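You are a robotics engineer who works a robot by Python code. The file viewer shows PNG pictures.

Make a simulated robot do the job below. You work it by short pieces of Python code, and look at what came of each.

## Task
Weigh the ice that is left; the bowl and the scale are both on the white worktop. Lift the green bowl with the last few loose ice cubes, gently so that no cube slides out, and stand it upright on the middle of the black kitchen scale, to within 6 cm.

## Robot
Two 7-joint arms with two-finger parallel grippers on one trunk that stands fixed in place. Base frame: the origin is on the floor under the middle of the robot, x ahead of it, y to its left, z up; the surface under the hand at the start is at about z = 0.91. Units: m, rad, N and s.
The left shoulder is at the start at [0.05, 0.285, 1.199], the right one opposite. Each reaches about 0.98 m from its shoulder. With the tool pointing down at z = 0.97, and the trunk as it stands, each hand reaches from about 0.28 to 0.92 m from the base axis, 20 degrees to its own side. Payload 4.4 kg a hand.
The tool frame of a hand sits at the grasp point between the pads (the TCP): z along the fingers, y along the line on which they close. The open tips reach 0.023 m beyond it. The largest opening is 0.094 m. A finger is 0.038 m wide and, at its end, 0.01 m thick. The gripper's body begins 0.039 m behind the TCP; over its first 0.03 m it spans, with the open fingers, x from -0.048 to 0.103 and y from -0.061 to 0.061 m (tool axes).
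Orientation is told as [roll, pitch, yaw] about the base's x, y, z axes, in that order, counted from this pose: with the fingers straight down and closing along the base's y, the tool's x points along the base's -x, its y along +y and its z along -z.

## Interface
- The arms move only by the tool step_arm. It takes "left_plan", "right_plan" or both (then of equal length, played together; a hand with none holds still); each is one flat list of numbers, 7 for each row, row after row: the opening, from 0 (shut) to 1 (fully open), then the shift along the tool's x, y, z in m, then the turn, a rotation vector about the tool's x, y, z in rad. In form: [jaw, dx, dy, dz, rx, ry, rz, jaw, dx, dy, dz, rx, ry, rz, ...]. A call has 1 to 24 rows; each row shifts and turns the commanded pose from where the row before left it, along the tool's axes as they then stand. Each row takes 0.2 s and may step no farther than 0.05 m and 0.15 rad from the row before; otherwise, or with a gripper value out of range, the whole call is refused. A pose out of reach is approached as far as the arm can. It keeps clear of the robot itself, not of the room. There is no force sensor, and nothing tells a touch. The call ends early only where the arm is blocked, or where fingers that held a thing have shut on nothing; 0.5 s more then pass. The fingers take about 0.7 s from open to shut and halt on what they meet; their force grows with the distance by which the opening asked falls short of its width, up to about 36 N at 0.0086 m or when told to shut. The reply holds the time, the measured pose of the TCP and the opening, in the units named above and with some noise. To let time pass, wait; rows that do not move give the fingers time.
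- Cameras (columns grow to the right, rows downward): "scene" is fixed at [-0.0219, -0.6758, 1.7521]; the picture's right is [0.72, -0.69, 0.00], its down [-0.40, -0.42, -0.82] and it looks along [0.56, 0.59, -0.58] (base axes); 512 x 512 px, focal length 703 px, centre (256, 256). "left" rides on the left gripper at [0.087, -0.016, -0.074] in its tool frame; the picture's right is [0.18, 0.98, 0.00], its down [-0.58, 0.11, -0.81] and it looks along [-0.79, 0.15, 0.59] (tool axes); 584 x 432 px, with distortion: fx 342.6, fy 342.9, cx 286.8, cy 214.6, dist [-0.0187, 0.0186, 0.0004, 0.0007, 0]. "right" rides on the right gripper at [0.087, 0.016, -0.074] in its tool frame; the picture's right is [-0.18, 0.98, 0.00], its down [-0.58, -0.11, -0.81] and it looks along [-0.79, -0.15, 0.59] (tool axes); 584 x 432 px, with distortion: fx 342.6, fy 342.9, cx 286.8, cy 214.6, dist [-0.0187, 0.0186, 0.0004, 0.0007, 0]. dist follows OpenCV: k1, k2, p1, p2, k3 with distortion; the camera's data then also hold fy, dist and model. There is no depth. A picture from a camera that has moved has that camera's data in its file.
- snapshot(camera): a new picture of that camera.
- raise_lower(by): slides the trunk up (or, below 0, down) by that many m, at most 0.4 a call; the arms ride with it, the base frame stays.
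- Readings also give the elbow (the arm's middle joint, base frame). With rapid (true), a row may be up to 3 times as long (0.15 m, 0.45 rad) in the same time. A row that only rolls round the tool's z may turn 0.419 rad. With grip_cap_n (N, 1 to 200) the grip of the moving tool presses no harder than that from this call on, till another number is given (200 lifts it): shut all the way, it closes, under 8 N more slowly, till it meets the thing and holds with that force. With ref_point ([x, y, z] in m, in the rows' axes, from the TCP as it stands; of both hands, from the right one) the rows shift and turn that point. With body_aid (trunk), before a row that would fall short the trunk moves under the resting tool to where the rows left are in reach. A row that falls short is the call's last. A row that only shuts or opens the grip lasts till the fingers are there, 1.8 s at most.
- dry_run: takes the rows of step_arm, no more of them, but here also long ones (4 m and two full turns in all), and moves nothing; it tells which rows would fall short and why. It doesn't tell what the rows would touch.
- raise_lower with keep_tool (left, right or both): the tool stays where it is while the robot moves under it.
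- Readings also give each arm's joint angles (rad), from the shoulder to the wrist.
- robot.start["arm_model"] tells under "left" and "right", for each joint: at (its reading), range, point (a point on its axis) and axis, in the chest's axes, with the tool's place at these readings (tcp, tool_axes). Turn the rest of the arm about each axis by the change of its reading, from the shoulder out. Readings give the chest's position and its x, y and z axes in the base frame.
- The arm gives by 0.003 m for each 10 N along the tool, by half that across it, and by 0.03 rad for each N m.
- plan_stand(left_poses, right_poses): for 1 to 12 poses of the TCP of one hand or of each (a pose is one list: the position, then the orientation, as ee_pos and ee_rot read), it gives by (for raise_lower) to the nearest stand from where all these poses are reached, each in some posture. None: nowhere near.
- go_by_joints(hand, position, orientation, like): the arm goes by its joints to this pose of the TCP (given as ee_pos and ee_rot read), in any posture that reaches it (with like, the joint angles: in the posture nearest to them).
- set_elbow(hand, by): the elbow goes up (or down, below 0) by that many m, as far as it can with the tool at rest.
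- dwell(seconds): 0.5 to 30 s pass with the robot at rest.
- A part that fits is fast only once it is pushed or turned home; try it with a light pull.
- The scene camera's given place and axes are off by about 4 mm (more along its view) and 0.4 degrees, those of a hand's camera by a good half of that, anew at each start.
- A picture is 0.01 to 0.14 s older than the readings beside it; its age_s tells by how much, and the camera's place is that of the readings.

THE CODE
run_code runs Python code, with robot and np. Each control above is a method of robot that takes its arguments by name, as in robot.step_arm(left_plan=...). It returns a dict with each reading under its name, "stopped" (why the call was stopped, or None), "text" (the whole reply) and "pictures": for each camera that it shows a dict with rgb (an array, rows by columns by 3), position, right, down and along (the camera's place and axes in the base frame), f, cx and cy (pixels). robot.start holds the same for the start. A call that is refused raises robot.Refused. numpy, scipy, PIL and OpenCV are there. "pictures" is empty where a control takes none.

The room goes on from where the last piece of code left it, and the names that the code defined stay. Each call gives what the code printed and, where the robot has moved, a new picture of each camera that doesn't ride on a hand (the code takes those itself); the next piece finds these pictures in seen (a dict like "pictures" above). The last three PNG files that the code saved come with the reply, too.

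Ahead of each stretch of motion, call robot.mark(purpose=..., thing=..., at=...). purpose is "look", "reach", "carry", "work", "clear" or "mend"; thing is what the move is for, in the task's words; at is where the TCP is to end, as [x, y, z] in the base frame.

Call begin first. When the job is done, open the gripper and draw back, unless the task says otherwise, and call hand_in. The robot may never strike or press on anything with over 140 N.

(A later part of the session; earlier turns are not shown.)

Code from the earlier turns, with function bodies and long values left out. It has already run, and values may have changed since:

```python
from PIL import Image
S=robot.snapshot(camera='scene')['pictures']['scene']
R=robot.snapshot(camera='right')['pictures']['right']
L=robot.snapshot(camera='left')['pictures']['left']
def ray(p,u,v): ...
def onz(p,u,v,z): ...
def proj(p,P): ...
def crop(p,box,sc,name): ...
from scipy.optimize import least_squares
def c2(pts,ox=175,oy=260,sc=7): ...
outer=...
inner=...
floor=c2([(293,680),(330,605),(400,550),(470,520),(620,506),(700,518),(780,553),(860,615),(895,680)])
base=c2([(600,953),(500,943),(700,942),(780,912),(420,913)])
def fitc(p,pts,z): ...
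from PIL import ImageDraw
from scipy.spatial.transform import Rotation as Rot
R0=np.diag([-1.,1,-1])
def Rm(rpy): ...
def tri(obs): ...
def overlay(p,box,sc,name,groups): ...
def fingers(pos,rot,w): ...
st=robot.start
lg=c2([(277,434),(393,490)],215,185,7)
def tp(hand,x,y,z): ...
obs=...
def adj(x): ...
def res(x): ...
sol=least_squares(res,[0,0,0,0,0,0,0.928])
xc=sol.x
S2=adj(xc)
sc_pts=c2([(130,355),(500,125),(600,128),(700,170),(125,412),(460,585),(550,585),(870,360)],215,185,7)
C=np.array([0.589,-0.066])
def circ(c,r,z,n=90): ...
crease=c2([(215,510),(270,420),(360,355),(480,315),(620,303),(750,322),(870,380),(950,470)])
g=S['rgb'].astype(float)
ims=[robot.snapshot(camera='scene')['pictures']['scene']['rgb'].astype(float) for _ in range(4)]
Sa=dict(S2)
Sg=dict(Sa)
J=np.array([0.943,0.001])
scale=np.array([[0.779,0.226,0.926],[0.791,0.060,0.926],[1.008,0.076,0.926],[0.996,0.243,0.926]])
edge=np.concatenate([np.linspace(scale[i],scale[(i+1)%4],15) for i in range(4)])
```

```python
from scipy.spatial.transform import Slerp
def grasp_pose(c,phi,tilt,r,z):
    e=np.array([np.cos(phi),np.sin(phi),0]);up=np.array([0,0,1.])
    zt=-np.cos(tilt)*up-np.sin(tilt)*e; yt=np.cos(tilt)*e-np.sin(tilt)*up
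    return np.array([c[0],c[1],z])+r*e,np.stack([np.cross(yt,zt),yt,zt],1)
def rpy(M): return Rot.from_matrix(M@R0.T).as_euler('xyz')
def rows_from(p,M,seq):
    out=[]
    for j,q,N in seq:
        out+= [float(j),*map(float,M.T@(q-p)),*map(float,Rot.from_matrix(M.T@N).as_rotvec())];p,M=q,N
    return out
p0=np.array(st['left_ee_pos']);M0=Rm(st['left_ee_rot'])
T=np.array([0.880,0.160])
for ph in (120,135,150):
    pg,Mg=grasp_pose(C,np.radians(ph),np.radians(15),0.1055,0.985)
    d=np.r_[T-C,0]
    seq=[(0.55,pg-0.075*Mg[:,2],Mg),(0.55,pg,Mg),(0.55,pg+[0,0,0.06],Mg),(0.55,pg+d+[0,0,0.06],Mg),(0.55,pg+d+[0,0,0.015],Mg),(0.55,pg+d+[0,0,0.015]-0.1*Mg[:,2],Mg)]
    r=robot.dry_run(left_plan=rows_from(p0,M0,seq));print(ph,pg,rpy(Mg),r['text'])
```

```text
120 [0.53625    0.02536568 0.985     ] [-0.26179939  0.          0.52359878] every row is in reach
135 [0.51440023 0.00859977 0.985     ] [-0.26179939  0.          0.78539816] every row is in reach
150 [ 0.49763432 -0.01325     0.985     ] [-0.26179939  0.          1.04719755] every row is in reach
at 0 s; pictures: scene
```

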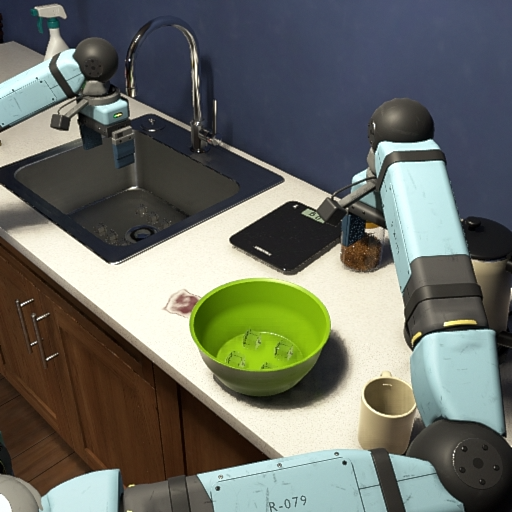

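```python
from math import comb
def bez(P,t):
    n=len(P)-1;return sum(comb(n,i)*(1-t)**(n-i)*t**i*np.asarray(P[i]) for i in range(n+1))
def smooth_path(P,n):
    ts=np.linspace(0,1,400);X=np.array([bez(P,t) for t in ts]);s=np.r_[0,np.cumsum(np.linalg.norm(np.diff(X,axis=0),axis=1))];s/=s[-1]
    u=np.arange(1,n+1)/n;u=u*u*(3-2*u)
    return u,[bez(P,np.interp(k,s,ts)) for k in u]
pg,Mg=grasp_pose(C,np.radians(135),np.radians(15),0.1055,0.985)
pre=pg-0.075*Mg[:,2]
u,X=smooth_path([p0,pre-0.08*Mg[:,2]+[0.02,0.04,0],pre],14)
sl=Slerp([0,1],Rot.from_matrix([M0,Mg]))
seq=[(1-0.5*k,x,sl(k).as_matrix()) for k,x in zip(u,X)]
plan=rows_from(p0,M0,seq)
print(robot.dry_run(left_plan=plan)['text'])
robot.mark(purpose='reach',thing='green bowl',at=pg.tolist())
r=robot.step_arm(left_plan=plan);print(r['text'],pre)
def scene():
    q=dict(S2);q['rgb']=robot.snapshot(camera='scene')['pictures']['scene']['rgb'];return q
L1=robot.snapshot(camera='left')['pictures']['left'];S1=scene()
overlay(L1,(0,0,584,432),2,'a.png',[(circ(C,0.114,1.001),'red'),(circ(C,0.074,0.914),'white'),(np.array([pg]),'yellow'),(edge,'red')])
overlay(S1,(120,200,360,410),5,'b.png',[(fingers(r['left_ee_pos'],r['left_ee_rot'],r['left_width']),'red'),(fingers(pg,rpy(Mg),0.004),'blue')])
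```

```text
every row is in reach
time: 3.2
left_ee_pos: [0.502, 0.0221, 1.0568]
left_ee_rot: [-0.262, 0.001, 0.782]
left_width: 0.0468
left_joint angles: [1.398, 0.431, -1.351, 1.984, 1.306, -1.571, 2.292]
left_elbow: [0.4378, 0.4427, 1.1375]
right_ee_pos: [0.6419, -0.247, 1.2213]
right_ee_rot: [0.001, 0.001, 0.0]
right_width: 0.094
right_joint angles: [1.59, 0.63, -1.143, 1.524, -1.576, 2.009, -2.246]
right_elbow: [0.401, -0.5166, 1.2142]
left joints allow a turn about the tool's z of: [5.236, -0.698]
trunk travel left (down, up): [-0.278, 0.285]
chest position: [0.0007, -0.0002, 1.1988]
chest axes: [[1.0, 0.0, 0.0], [0.0, 1.0, 0.0001], [0.0, -0.0001, 1.0]] [0.50067428 0.02232572 1.05744444]
at 3 s; pictures: scene, a.png, b.png
```

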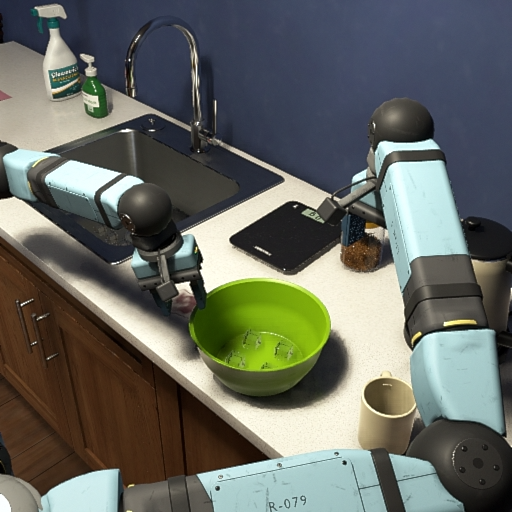

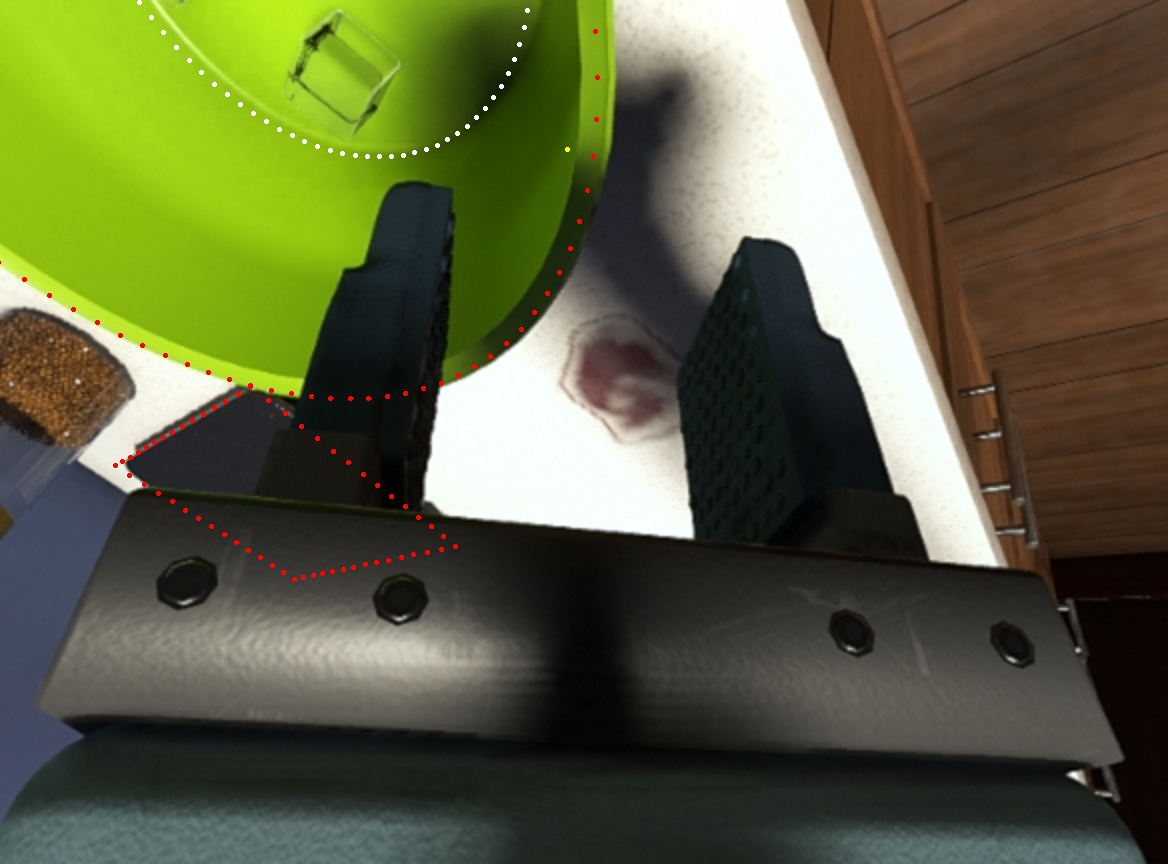

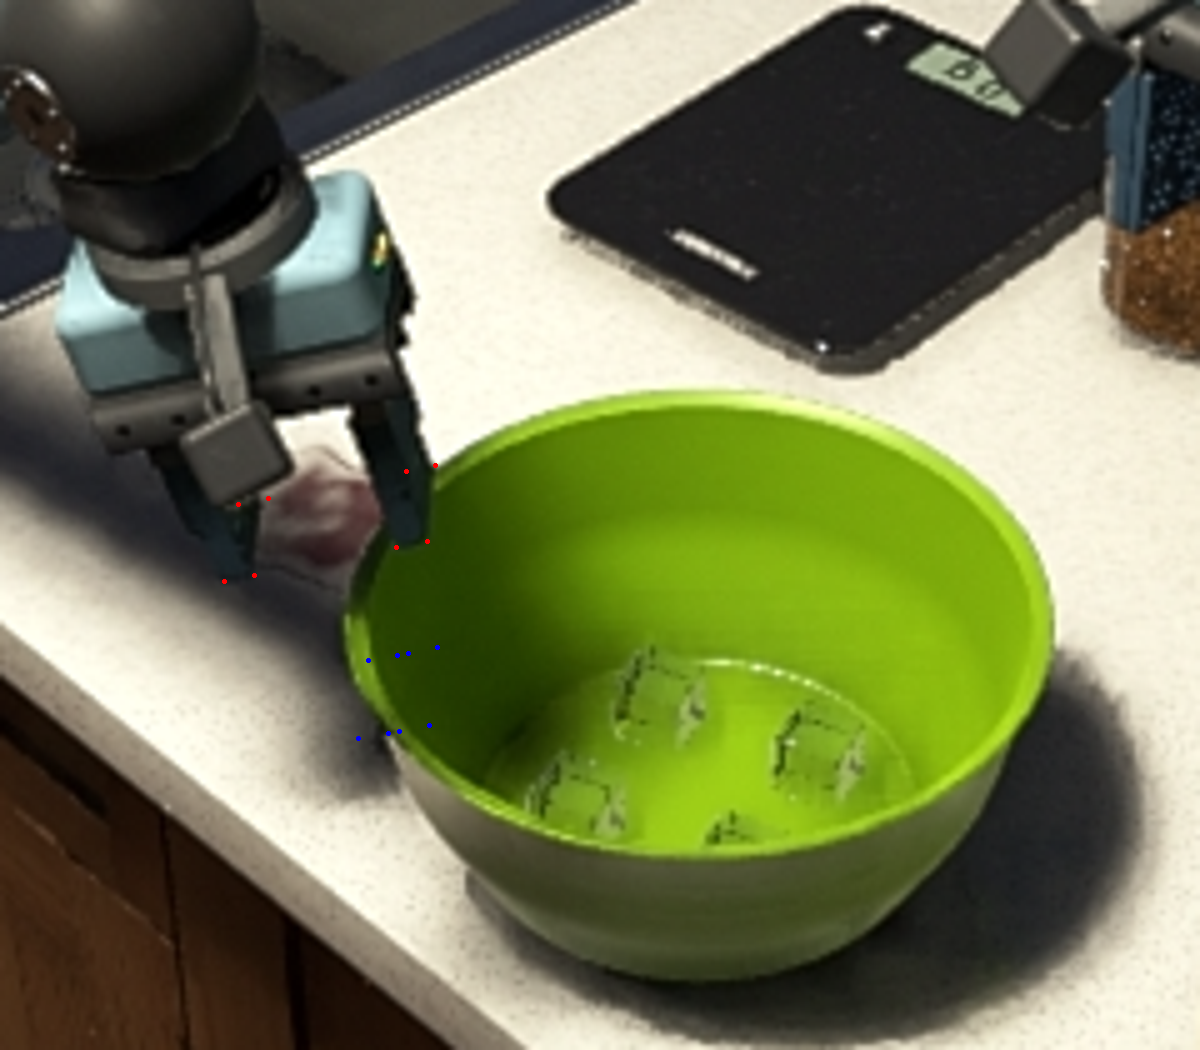

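```python
oL=c2([(614,5),(614,100),(604,190),(580,255),(545,315),(500,357),(450,384),(290,398),(240,387),(160,355),(80,313),(2,263)],0,0,2)
iL=c2([(578,20),(580,100),(573,180),(555,240),(520,300),(480,340),(290,386),(160,340),(2,243)],0,0,2)
def res(x):
    o=[]
    for p,pts,rr,w in ((L1,oL,x[3],1),(L1,iL,x[4],1),(S2,outer,x[3],0.5),(S2,inner,x[4],0.5)):
        o+=[w*(np.linalg.norm(onz(p,u,v,x[2])[:2]-x[:2])-rr) for u,v in pts]
    return np.array(o)*1000
s=least_squares(res,[*C,1.001,0.114,0.108]);print(s.x.round(4),s.fun.round(1))
crop(L1,(230,0,380,150),7,'a.png')
```

```text
[ 0.5908 -0.0632  0.998   0.1162  0.1085] [ 1.2  0.4  0.4 -0.5 -0.8 -1.3 -1.4  1.2  2.1  1.   0.7  0.6  1.9  1.3
  1.   0.3 -0.7 -1.3  1.9 -0.9 -3.2 -1.2 -0.4  0.   0.1  0.2  0.4  0.5
  0.9  0.5 -0.1 -0.3 -1.1 -0.7 -0.3 -0.6 -0.7 -0.7 -0.7 -1.2 -1.7 -1.
 -0.7 -0.7 -0.3 -0.8 -0.7 -0.2 -0.2  0.3 -0.2 -0.3  0.9  1.4  1.2  1.2
  0.2 -0.8]
at 3 s; pictures: a.png
```

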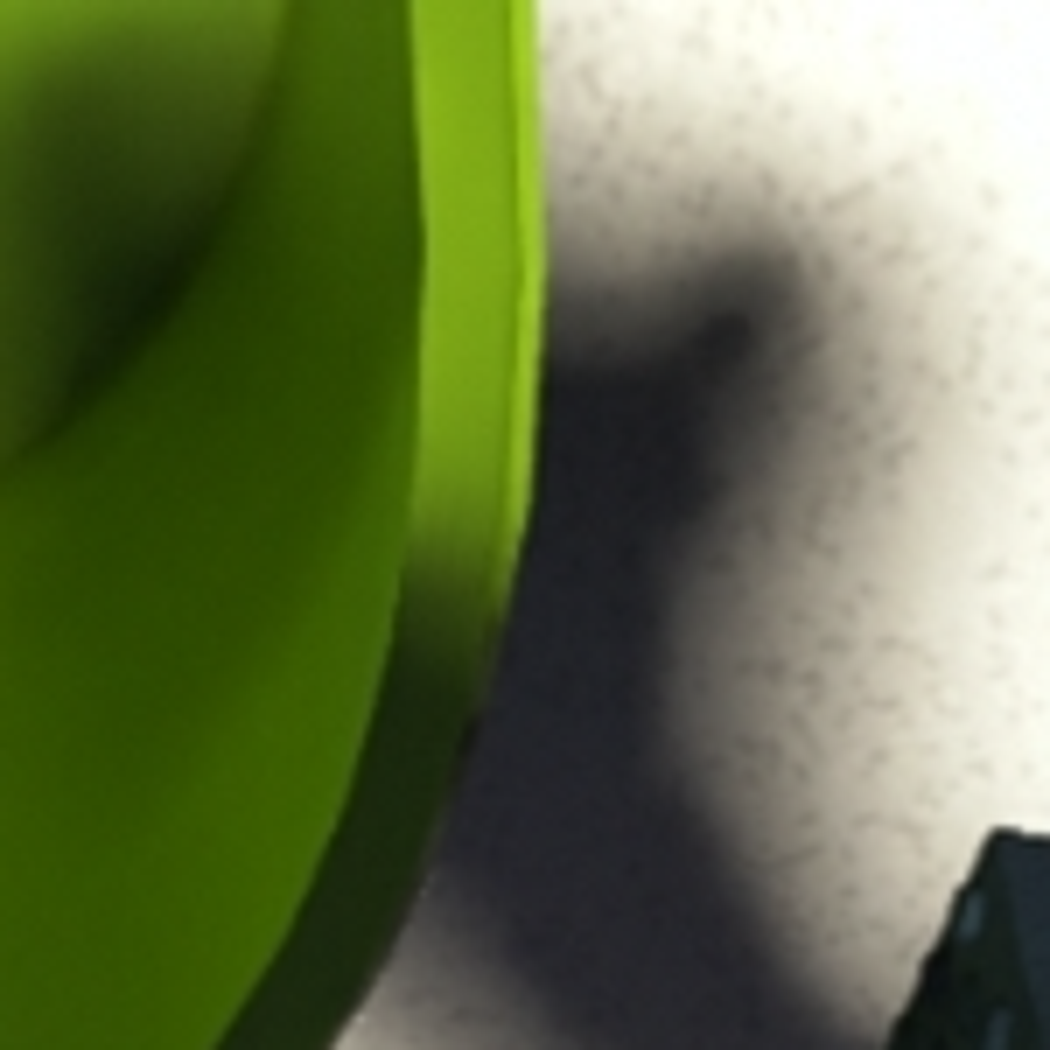

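```python
C=np.array([0.5905,-0.0637])
pg,Mg=grasp_pose(C,np.radians(135),np.radians(15),0.1065,0.984)
def cur(r): return np.array(r['left_ee_pos']),Rm(r['left_ee_rot'])
p,M=cur(r)
u,X=smooth_path([p,pg],6)
seq=[(0.5-0.15*k,x,Mg) for k,x in zip(u,X)]+[(0.2,pg,Mg),(0.0,pg,Mg),(0.0,pg,Mg)]
r=robot.step_arm(left_plan=rows_from(p,M,seq));print(r['text'],pg)
rg=r
L2=robot.snapshot(camera='left')['pictures']['left'];S1=scene()
overlay(L2,(0,0,584,432),2,'a.png',[(circ(C,0.116,0.999),'red'),(circ(C,0.074,0.914),'white')])
overlay(S1,(120,200,360,410),5,'b.png',[(circ(C,0.116,0.999),'red'),(circ(C,0.075,0.91),'white')])
```

```text
time: 5.9
left_ee_pos: [0.5133, 0.0121, 0.9839]
left_ee_rot: [-0.266, -0.005, 0.789]
left_width: 0.0086
left_joint angles: [1.312, 0.415, -1.433, 1.929, 1.183, -1.482, 2.271]
left_elbow: [0.4284, 0.4367, 1.1024]
right_ee_pos: [0.6419, -0.247, 1.2212]
right_ee_rot: [0.001, 0.001, 0.0]
right_width: 0.094
right_joint angles: [1.59, 0.63, -1.143, 1.524, -1.576, 2.011, -2.246]
right_elbow: [0.4018, -0.5197, 1.2143]
left joints allow a turn about the tool's z of: [5.411, -1.047]
trunk travel left (down, up): [-0.278, 0.285]
chest position: [0.0006, -0.0002, 1.198]
chest axes: [[1.0, 0.0, 0.0001], [0.0, 1.0, 0.0001], [-0.0001, -0.0001, 1.0]] [0.51519313 0.01160687 0.984     ]
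at 6 s; pictures: scene, a.png, b.png
```

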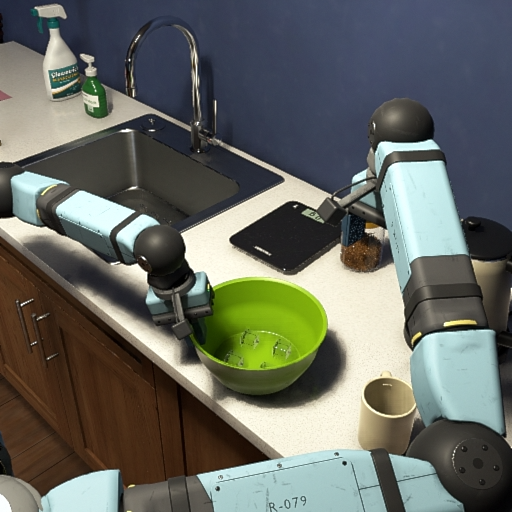

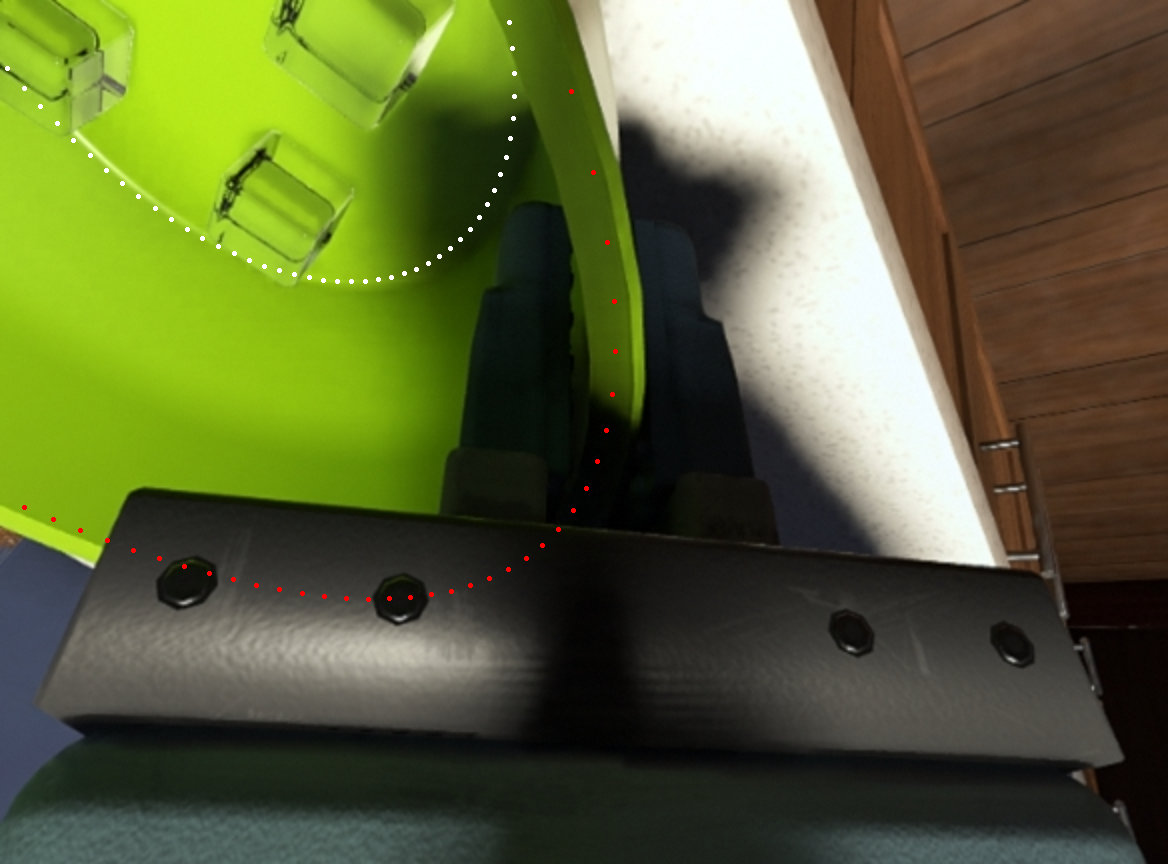

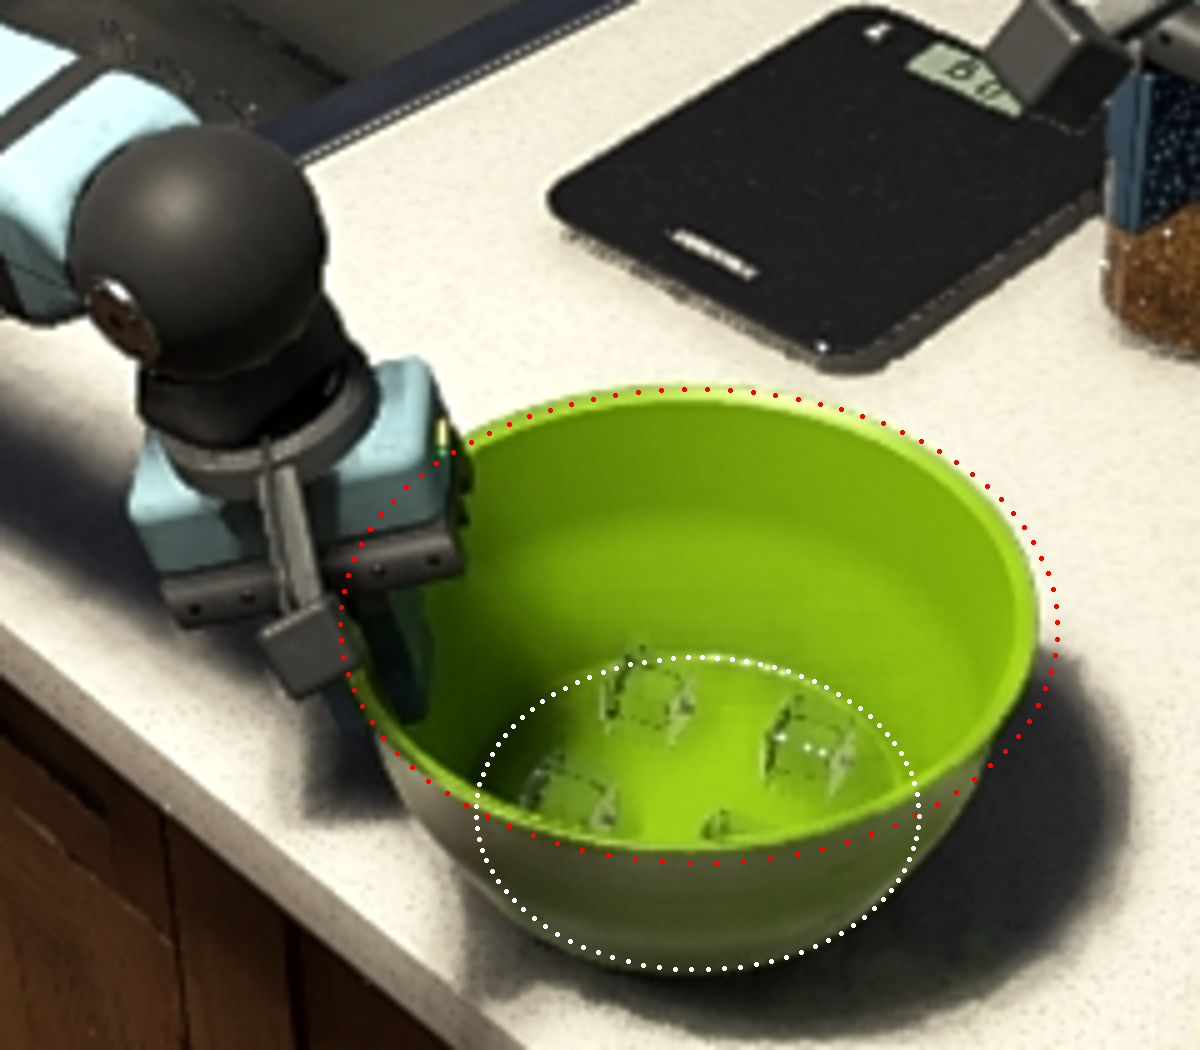

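```python
p,M=cur(r)
d=np.r_[T-C,0]
robot.mark(purpose='carry',thing='green bowl',at=(pg+d+[0,0,0.016]).tolist())
up=p+[0.012,0.012,0.055]
u,X=smooth_path([p,p+[0,0,0.035],up],7)
r=robot.step_arm(left_plan=rows_from(p,M,[(0,x,M) for x in X]));print(r['text'],up)
L3=robot.snapshot(camera='left')['pictures']['left'];S3=scene()
dd=cur(r)[0]-pg
overlay(L3,(0,0,584,432),2,'a.png',[(circ(C,0.116,0.999)+dd,'red'),(circ(C,0.074,0.914)+dd,'white')])
overlay(S3,(175,230,355,380),7,'b.png',[(circ(C,0.116,0.999)+dd,'red'),(circ(C,0.075,0.91)+dd,'white')])
```

```text
time: 7.6
left_ee_pos: [0.5269, 0.024, 1.0384]
left_ee_rot: [-0.258, 0.001, 0.788]
left_width: 0.0087
left_joint angles: [1.374, 0.431, -1.358, 1.92, 1.285, -1.55, 2.234]
left_elbow: [0.4349, 0.4436, 1.1248]
right_ee_pos: [0.6422, -0.2469, 1.2211]
right_ee_rot: [0.001, 0.001, 0.0]
right_width: 0.094
right_joint angles: [1.59, 0.63, -1.143, 1.524, -1.576, 2.011, -2.246]
right_elbow: [0.4018, -0.5197, 1.2143]
left joints allow a turn about the tool's z of: [5.236, -0.873]
trunk travel left (down, up): [-0.278, 0.285]
chest position: [0.0009, -0.0001, 1.198]
chest axes: [[1.0, 0.0, -0.0002], [0.0, 1.0, 0.0], [0.0002, 0.0, 1.0]] [0.5253 0.0241 1.0389]
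at 8 s; pictures: scene, a.png, b.png
```

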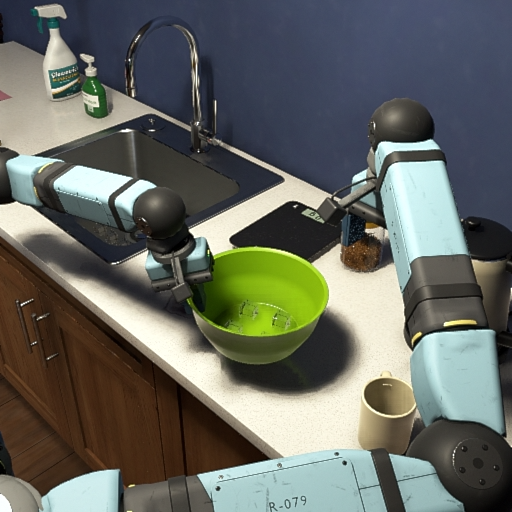

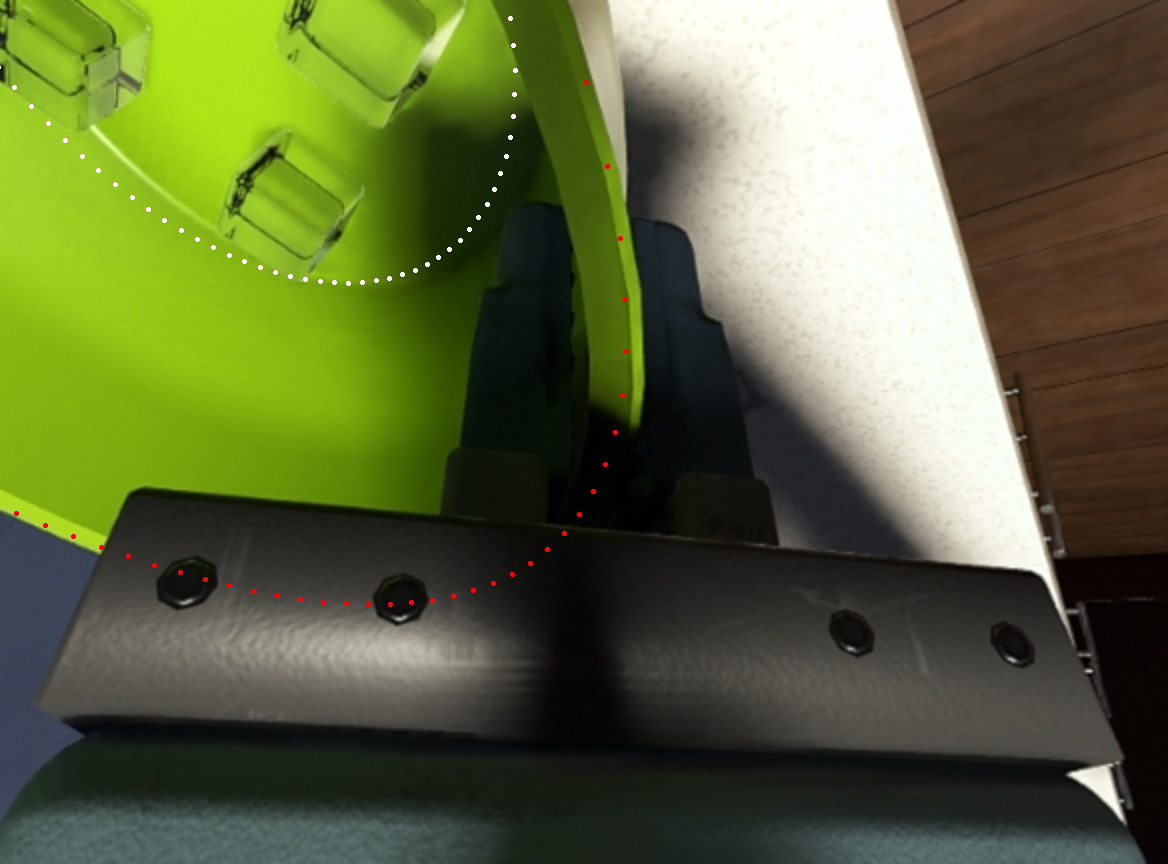

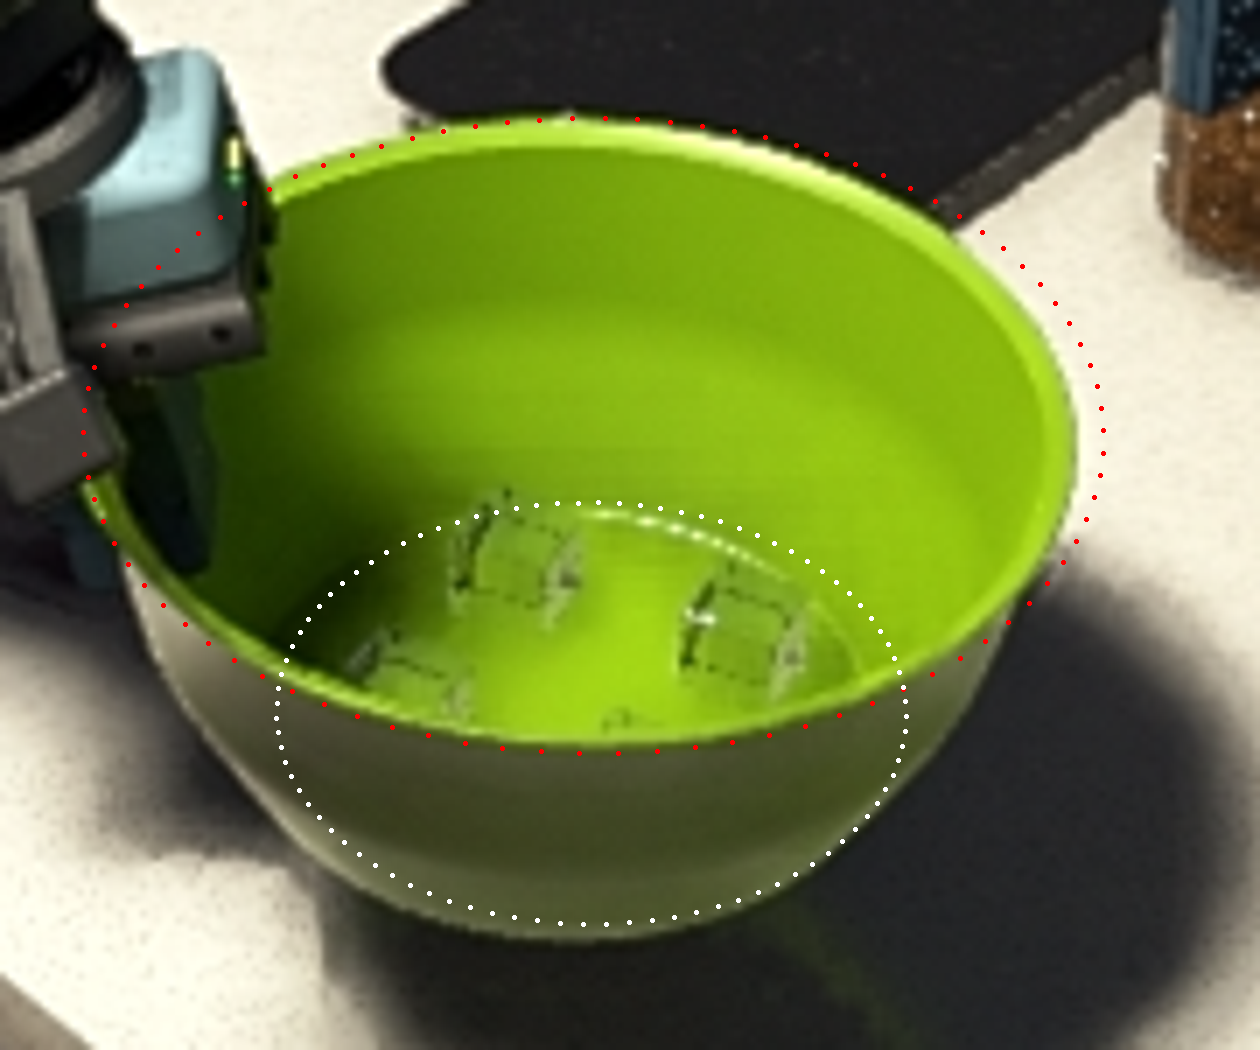

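```python
T=np.array([0.883,0.157])
p,M=cur(r)
place=pg+np.r_[T-C,0.0163]
hov=place+[0,0,0.02]
robot.mark(purpose='carry',thing='green bowl',at=place.tolist())
u,X=smooth_path([p,p+[0.07,0.11,0.015],hov+[-0.12,0.005,0.035],hov],22)
plan=rows_from(p,M,[(0,x,M) for x in X])
t=robot.dry_run(left_plan=plan)['text'];print(t)
if 'every row' in t:
    r=robot.step_arm(left_plan=plan);print(r['text'],hov)
    L4=robot.snapshot(camera='left')['pictures']['left'];S4=scene();R4=robot.snapshot(camera='right')['pictures']['right']
    dd=cur(r)[0]-pg
    overlay(L4,(0,0,584,432),2,'a.png',[(circ(C,0.116,0.999)+dd,'red'),(circ(C,0.074,0.914)+dd,'white'),(edge,'blue')])
    overlay(S4,(195,135,395,290),6,'b.png',[(circ(C,0.116,0.999)+dd,'red'),(circ(C,0.075,0.91)+dd,'white'),(edge,'blue')])
    overlay(R4,(444,20,584,220),6,'c.png',[(circ(C,0.116,0.999)+dd,'red'),(circ(C,0.075,0.91)+dd,'white'),(edge,'blue')])
```

```text
every row is in reach
time: 12.5
left_ee_pos: [0.8083, 0.2332, 1.0226]
left_ee_rot: [-0.257, -0.001, 0.79]
left_width: 0.0087
left_joint angles: [1.412, 0.464, -1.299, 1.056, 1.401, -1.422, 1.347]
left_elbow: [0.4258, 0.457, 1.1453]
right_ee_pos: [0.6423, -0.2469, 1.221]
right_ee_rot: [0.001, 0.001, 0.0]
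right_width: 0.094
right_joint angles: [1.59, 0.63, -1.143, 1.524, -1.576, 2.011, -2.246]
right_elbow: [0.4018, -0.5197, 1.2143]
left joints allow a turn about the tool's z of: [4.363, -1.571]
trunk travel left (down, up): [-0.278, 0.285]
chest position: [0.001, 0.0, 1.1981]
chest axes: [[1.0, 0.0, -0.0003], [0.0, 1.0, -0.0001], [0.0003, 0.0001, 1.0]] [0.80769313 0.23230687 1.0203    ]
at 12 s; pictures: scene, a.png, b.png, c.png
```

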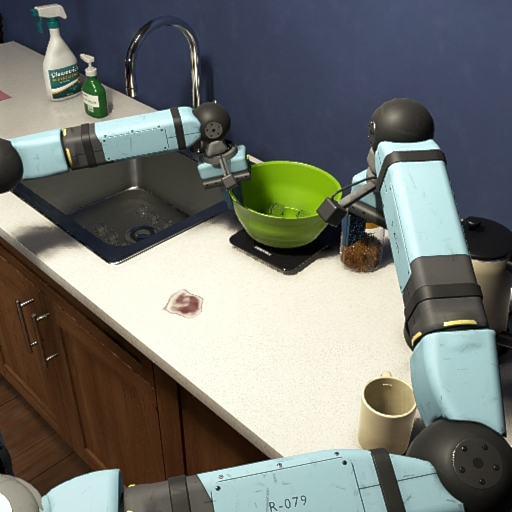

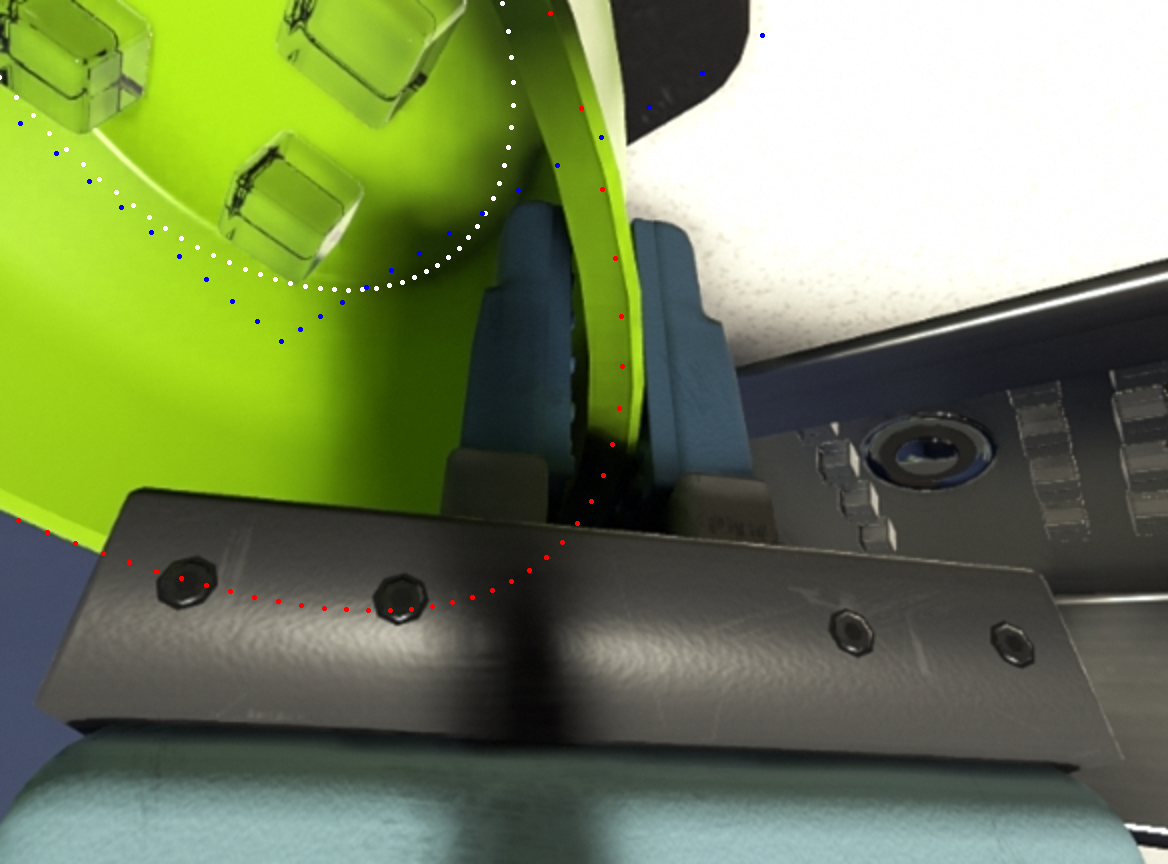

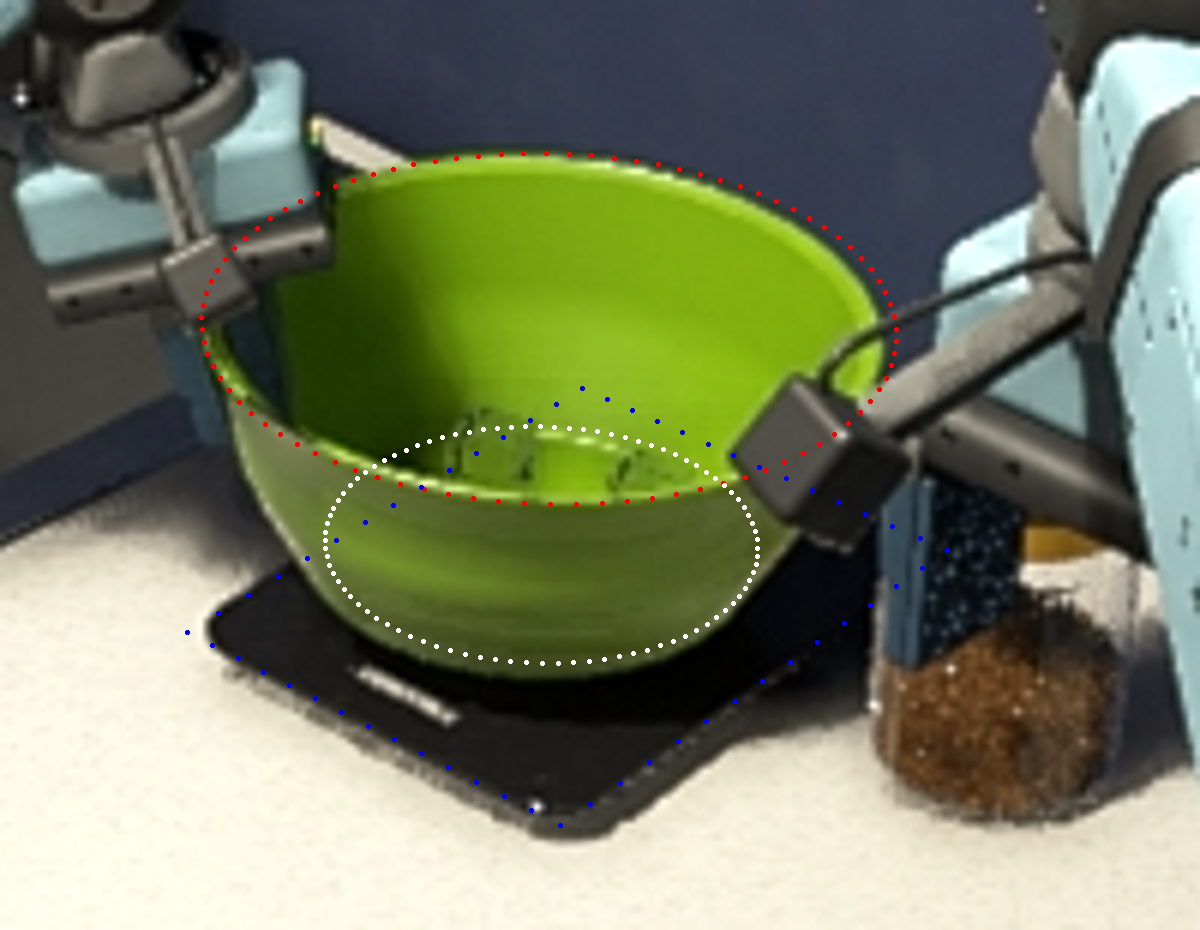

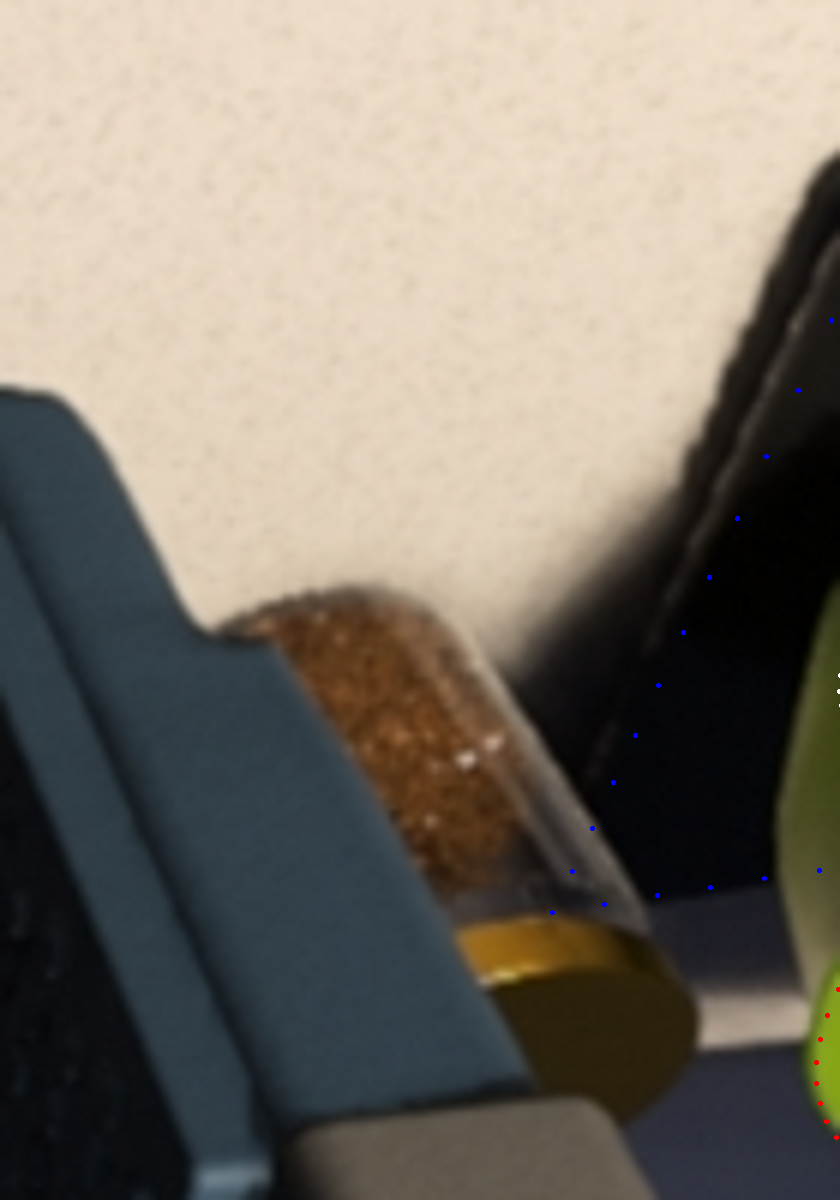

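```python
p,M=cur(r)
place=place+[0.002,-0.003,0]
u,X=smooth_path([p,place],6)
r=robot.step_arm(left_plan=rows_from(p,M,[(0,x,M) for x in X]));print(r['text'],place)
L5=robot.snapshot(camera='left')['pictures']['left'];S5=scene();R5=robot.snapshot(camera='right')['pictures']['right']
dd=cur(r)[0]-pg
overlay(L5,(0,0,584,432),2,'a.png',[(circ(C,0.116,0.999)+dd,'red'),(circ(C,0.074,0.914)+dd,'white'),(edge,'blue')])
overlay(S5,(195,135,395,290),6,'b.png',[(circ(C,0.116,0.999)+dd,'red'),(circ(C,0.075,0.91)+dd,'white'),(edge,'blue')])
overlay(R5,(444,20,584,220),6,'c.png',[(circ(C,0.116,0.999)+dd,'red'),(circ(C,0.075,0.91)+dd,'white'),(edge,'blue')])
```

```text
time: 13.8
left_ee_pos: [0.8087, 0.2293, 1.0022]
left_ee_rot: [-0.278, -0.004, 0.789]
left_width: 0.0088
left_joint angles: [1.381, 0.464, -1.293, 1.059, 1.384, -1.379, 1.347]
left_elbow: [0.4278, 0.4559, 1.1299]
right_ee_pos: [0.6415, -0.2467, 1.2216]
right_ee_rot: [0.001, 0.001, 0.0]
right_width: 0.094
right_joint angles: [1.59, 0.63, -1.143, 1.524, -1.576, 2.011, -2.246]
right_elbow: [0.4018, -0.5197, 1.2143]
left joints allow a turn about the tool's z of: [4.363, -1.571]
trunk travel left (down, up): [-0.278, 0.285]
chest position: [0.0002, 0.0, 1.1982]
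chest axes: [[1.0, 0.0, 0.0005], [0.0, 1.0, -0.0001], [-0.0005, 0.0001, 1.0]] [0.80969313 0.22930687 1.0003    ]
at 14 s; pictures: scene, a.png, b.png, c.png
```

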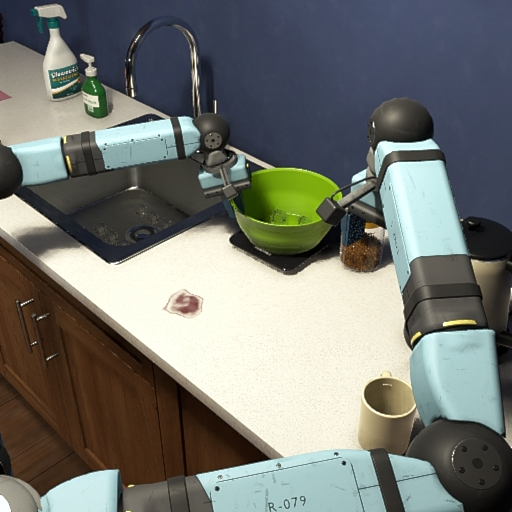

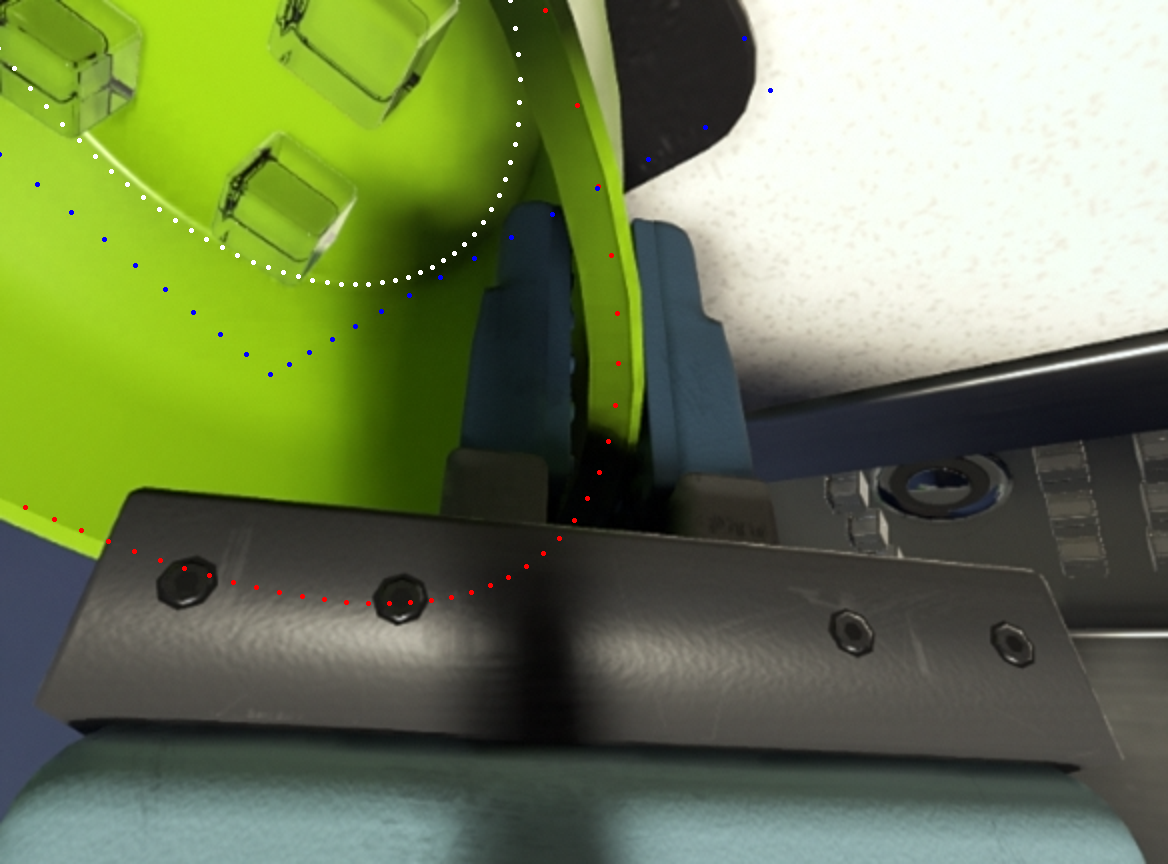

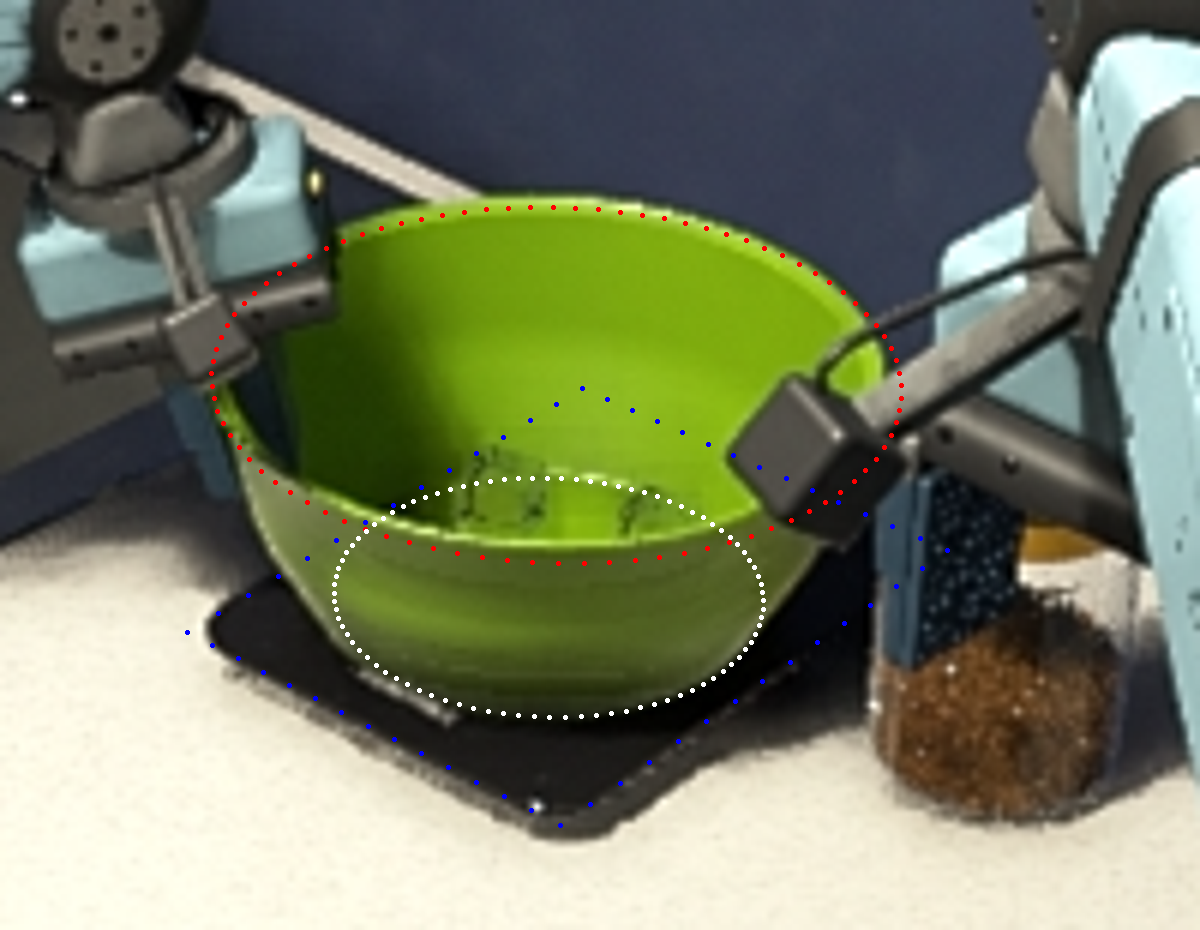

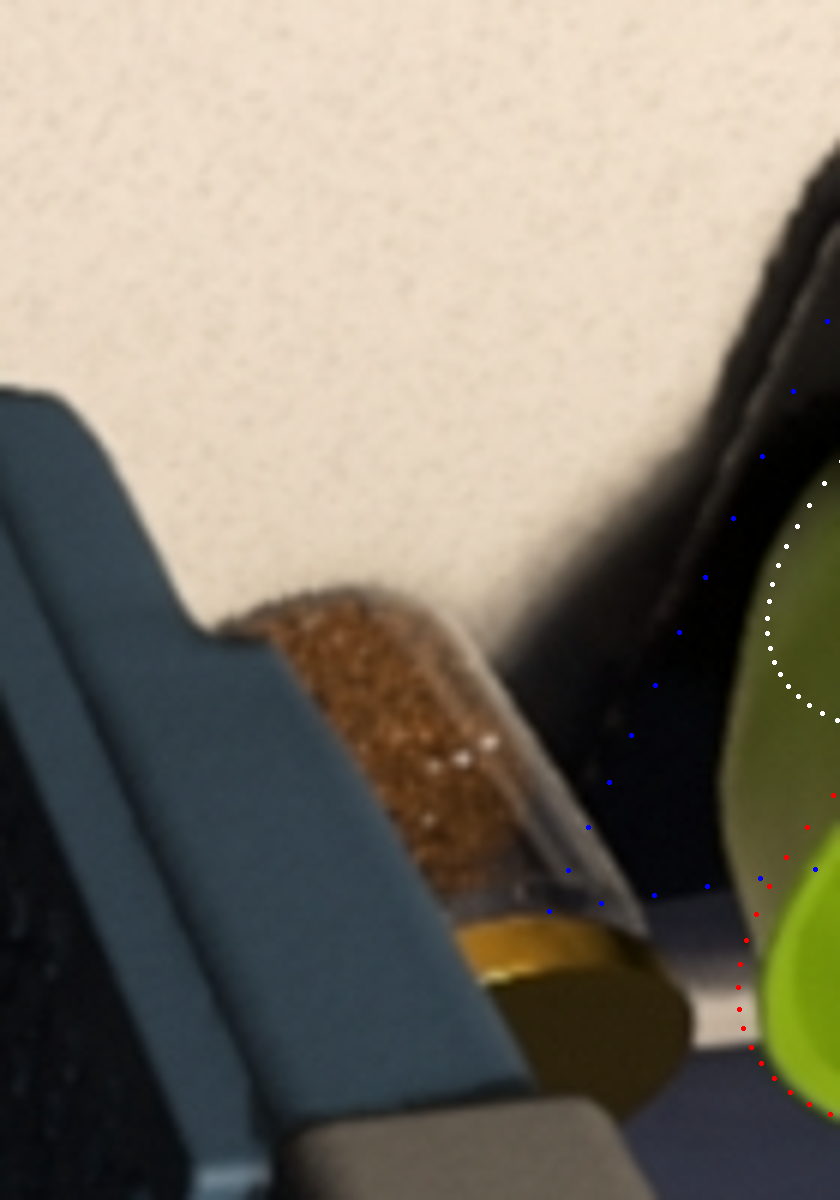

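```python
p,M=cur(r)
end=p+[-0.13,0.07,0.14]
robot.mark(purpose='clear',thing='green bowl',at=end.tolist())
p1=p+[0,0,0.001]
u,X=smooth_path([p1,p1-0.08*M[:,2],p1-0.14*M[:,2],end],12)
seq=[(0.15,p1,M),(0.28,p1,M),(0.38,p1,M)]
for x in X:
    h=np.clip((x[2]-p[2]-0.04)/0.095,0,1);seq.append((0.38+0.62*h,x,M))
plan=rows_from(p,M,seq)
t=robot.dry_run(left_plan=plan)['text'];print(t)
if 'every row' in t:
    r=robot.step_arm(left_plan=plan);print(r['text'])
    L6=robot.snapshot(camera='left')['pictures']['left'];S6=scene();R6=robot.snapshot(camera='right')['pictures']['right']
    crop(L6,(0,0,584,432),2,'a.png')
    overlay(S6,(195,135,395,290),6,'b.png',[(edge,'blue')])
    crop(R6,(444,20,584,220),6,'c.png')
```

```text
every row is in reach
time: 17.2
left_ee_pos: [0.68, 0.2973, 1.1414]
left_ee_rot: [-0.263, -0.004, 0.789]
left_width: 0.0917
left_joint angles: [1.491, 0.798, -1.215, 1.566, 1.515, -1.607, 1.541]
left_elbow: [0.3556, 0.5707, 1.1814]
right_ee_pos: [0.6419, -0.2468, 1.2213]
right_ee_rot: [0.001, 0.001, 0.0]
right_width: 0.094
right_joint angles: [1.588, 0.632, -1.143, 1.525, -1.576, 2.009, -2.246]
right_elbow: [0.4007, -0.517, 1.2129]
left joints allow a turn about the tool's z of: [4.538, -1.396]
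trunk travel left (down, up): [-0.278, 0.285]
chest position: [-0.0008, 0.001, 1.2003]
chest axes: [[1.0, 0.0, 0.0001], [0.0, 1.0, -0.0001], [-0.0001, 0.0001, 1.0]]
at 17 s; pictures: scene, a.png, b.png, c.png
```

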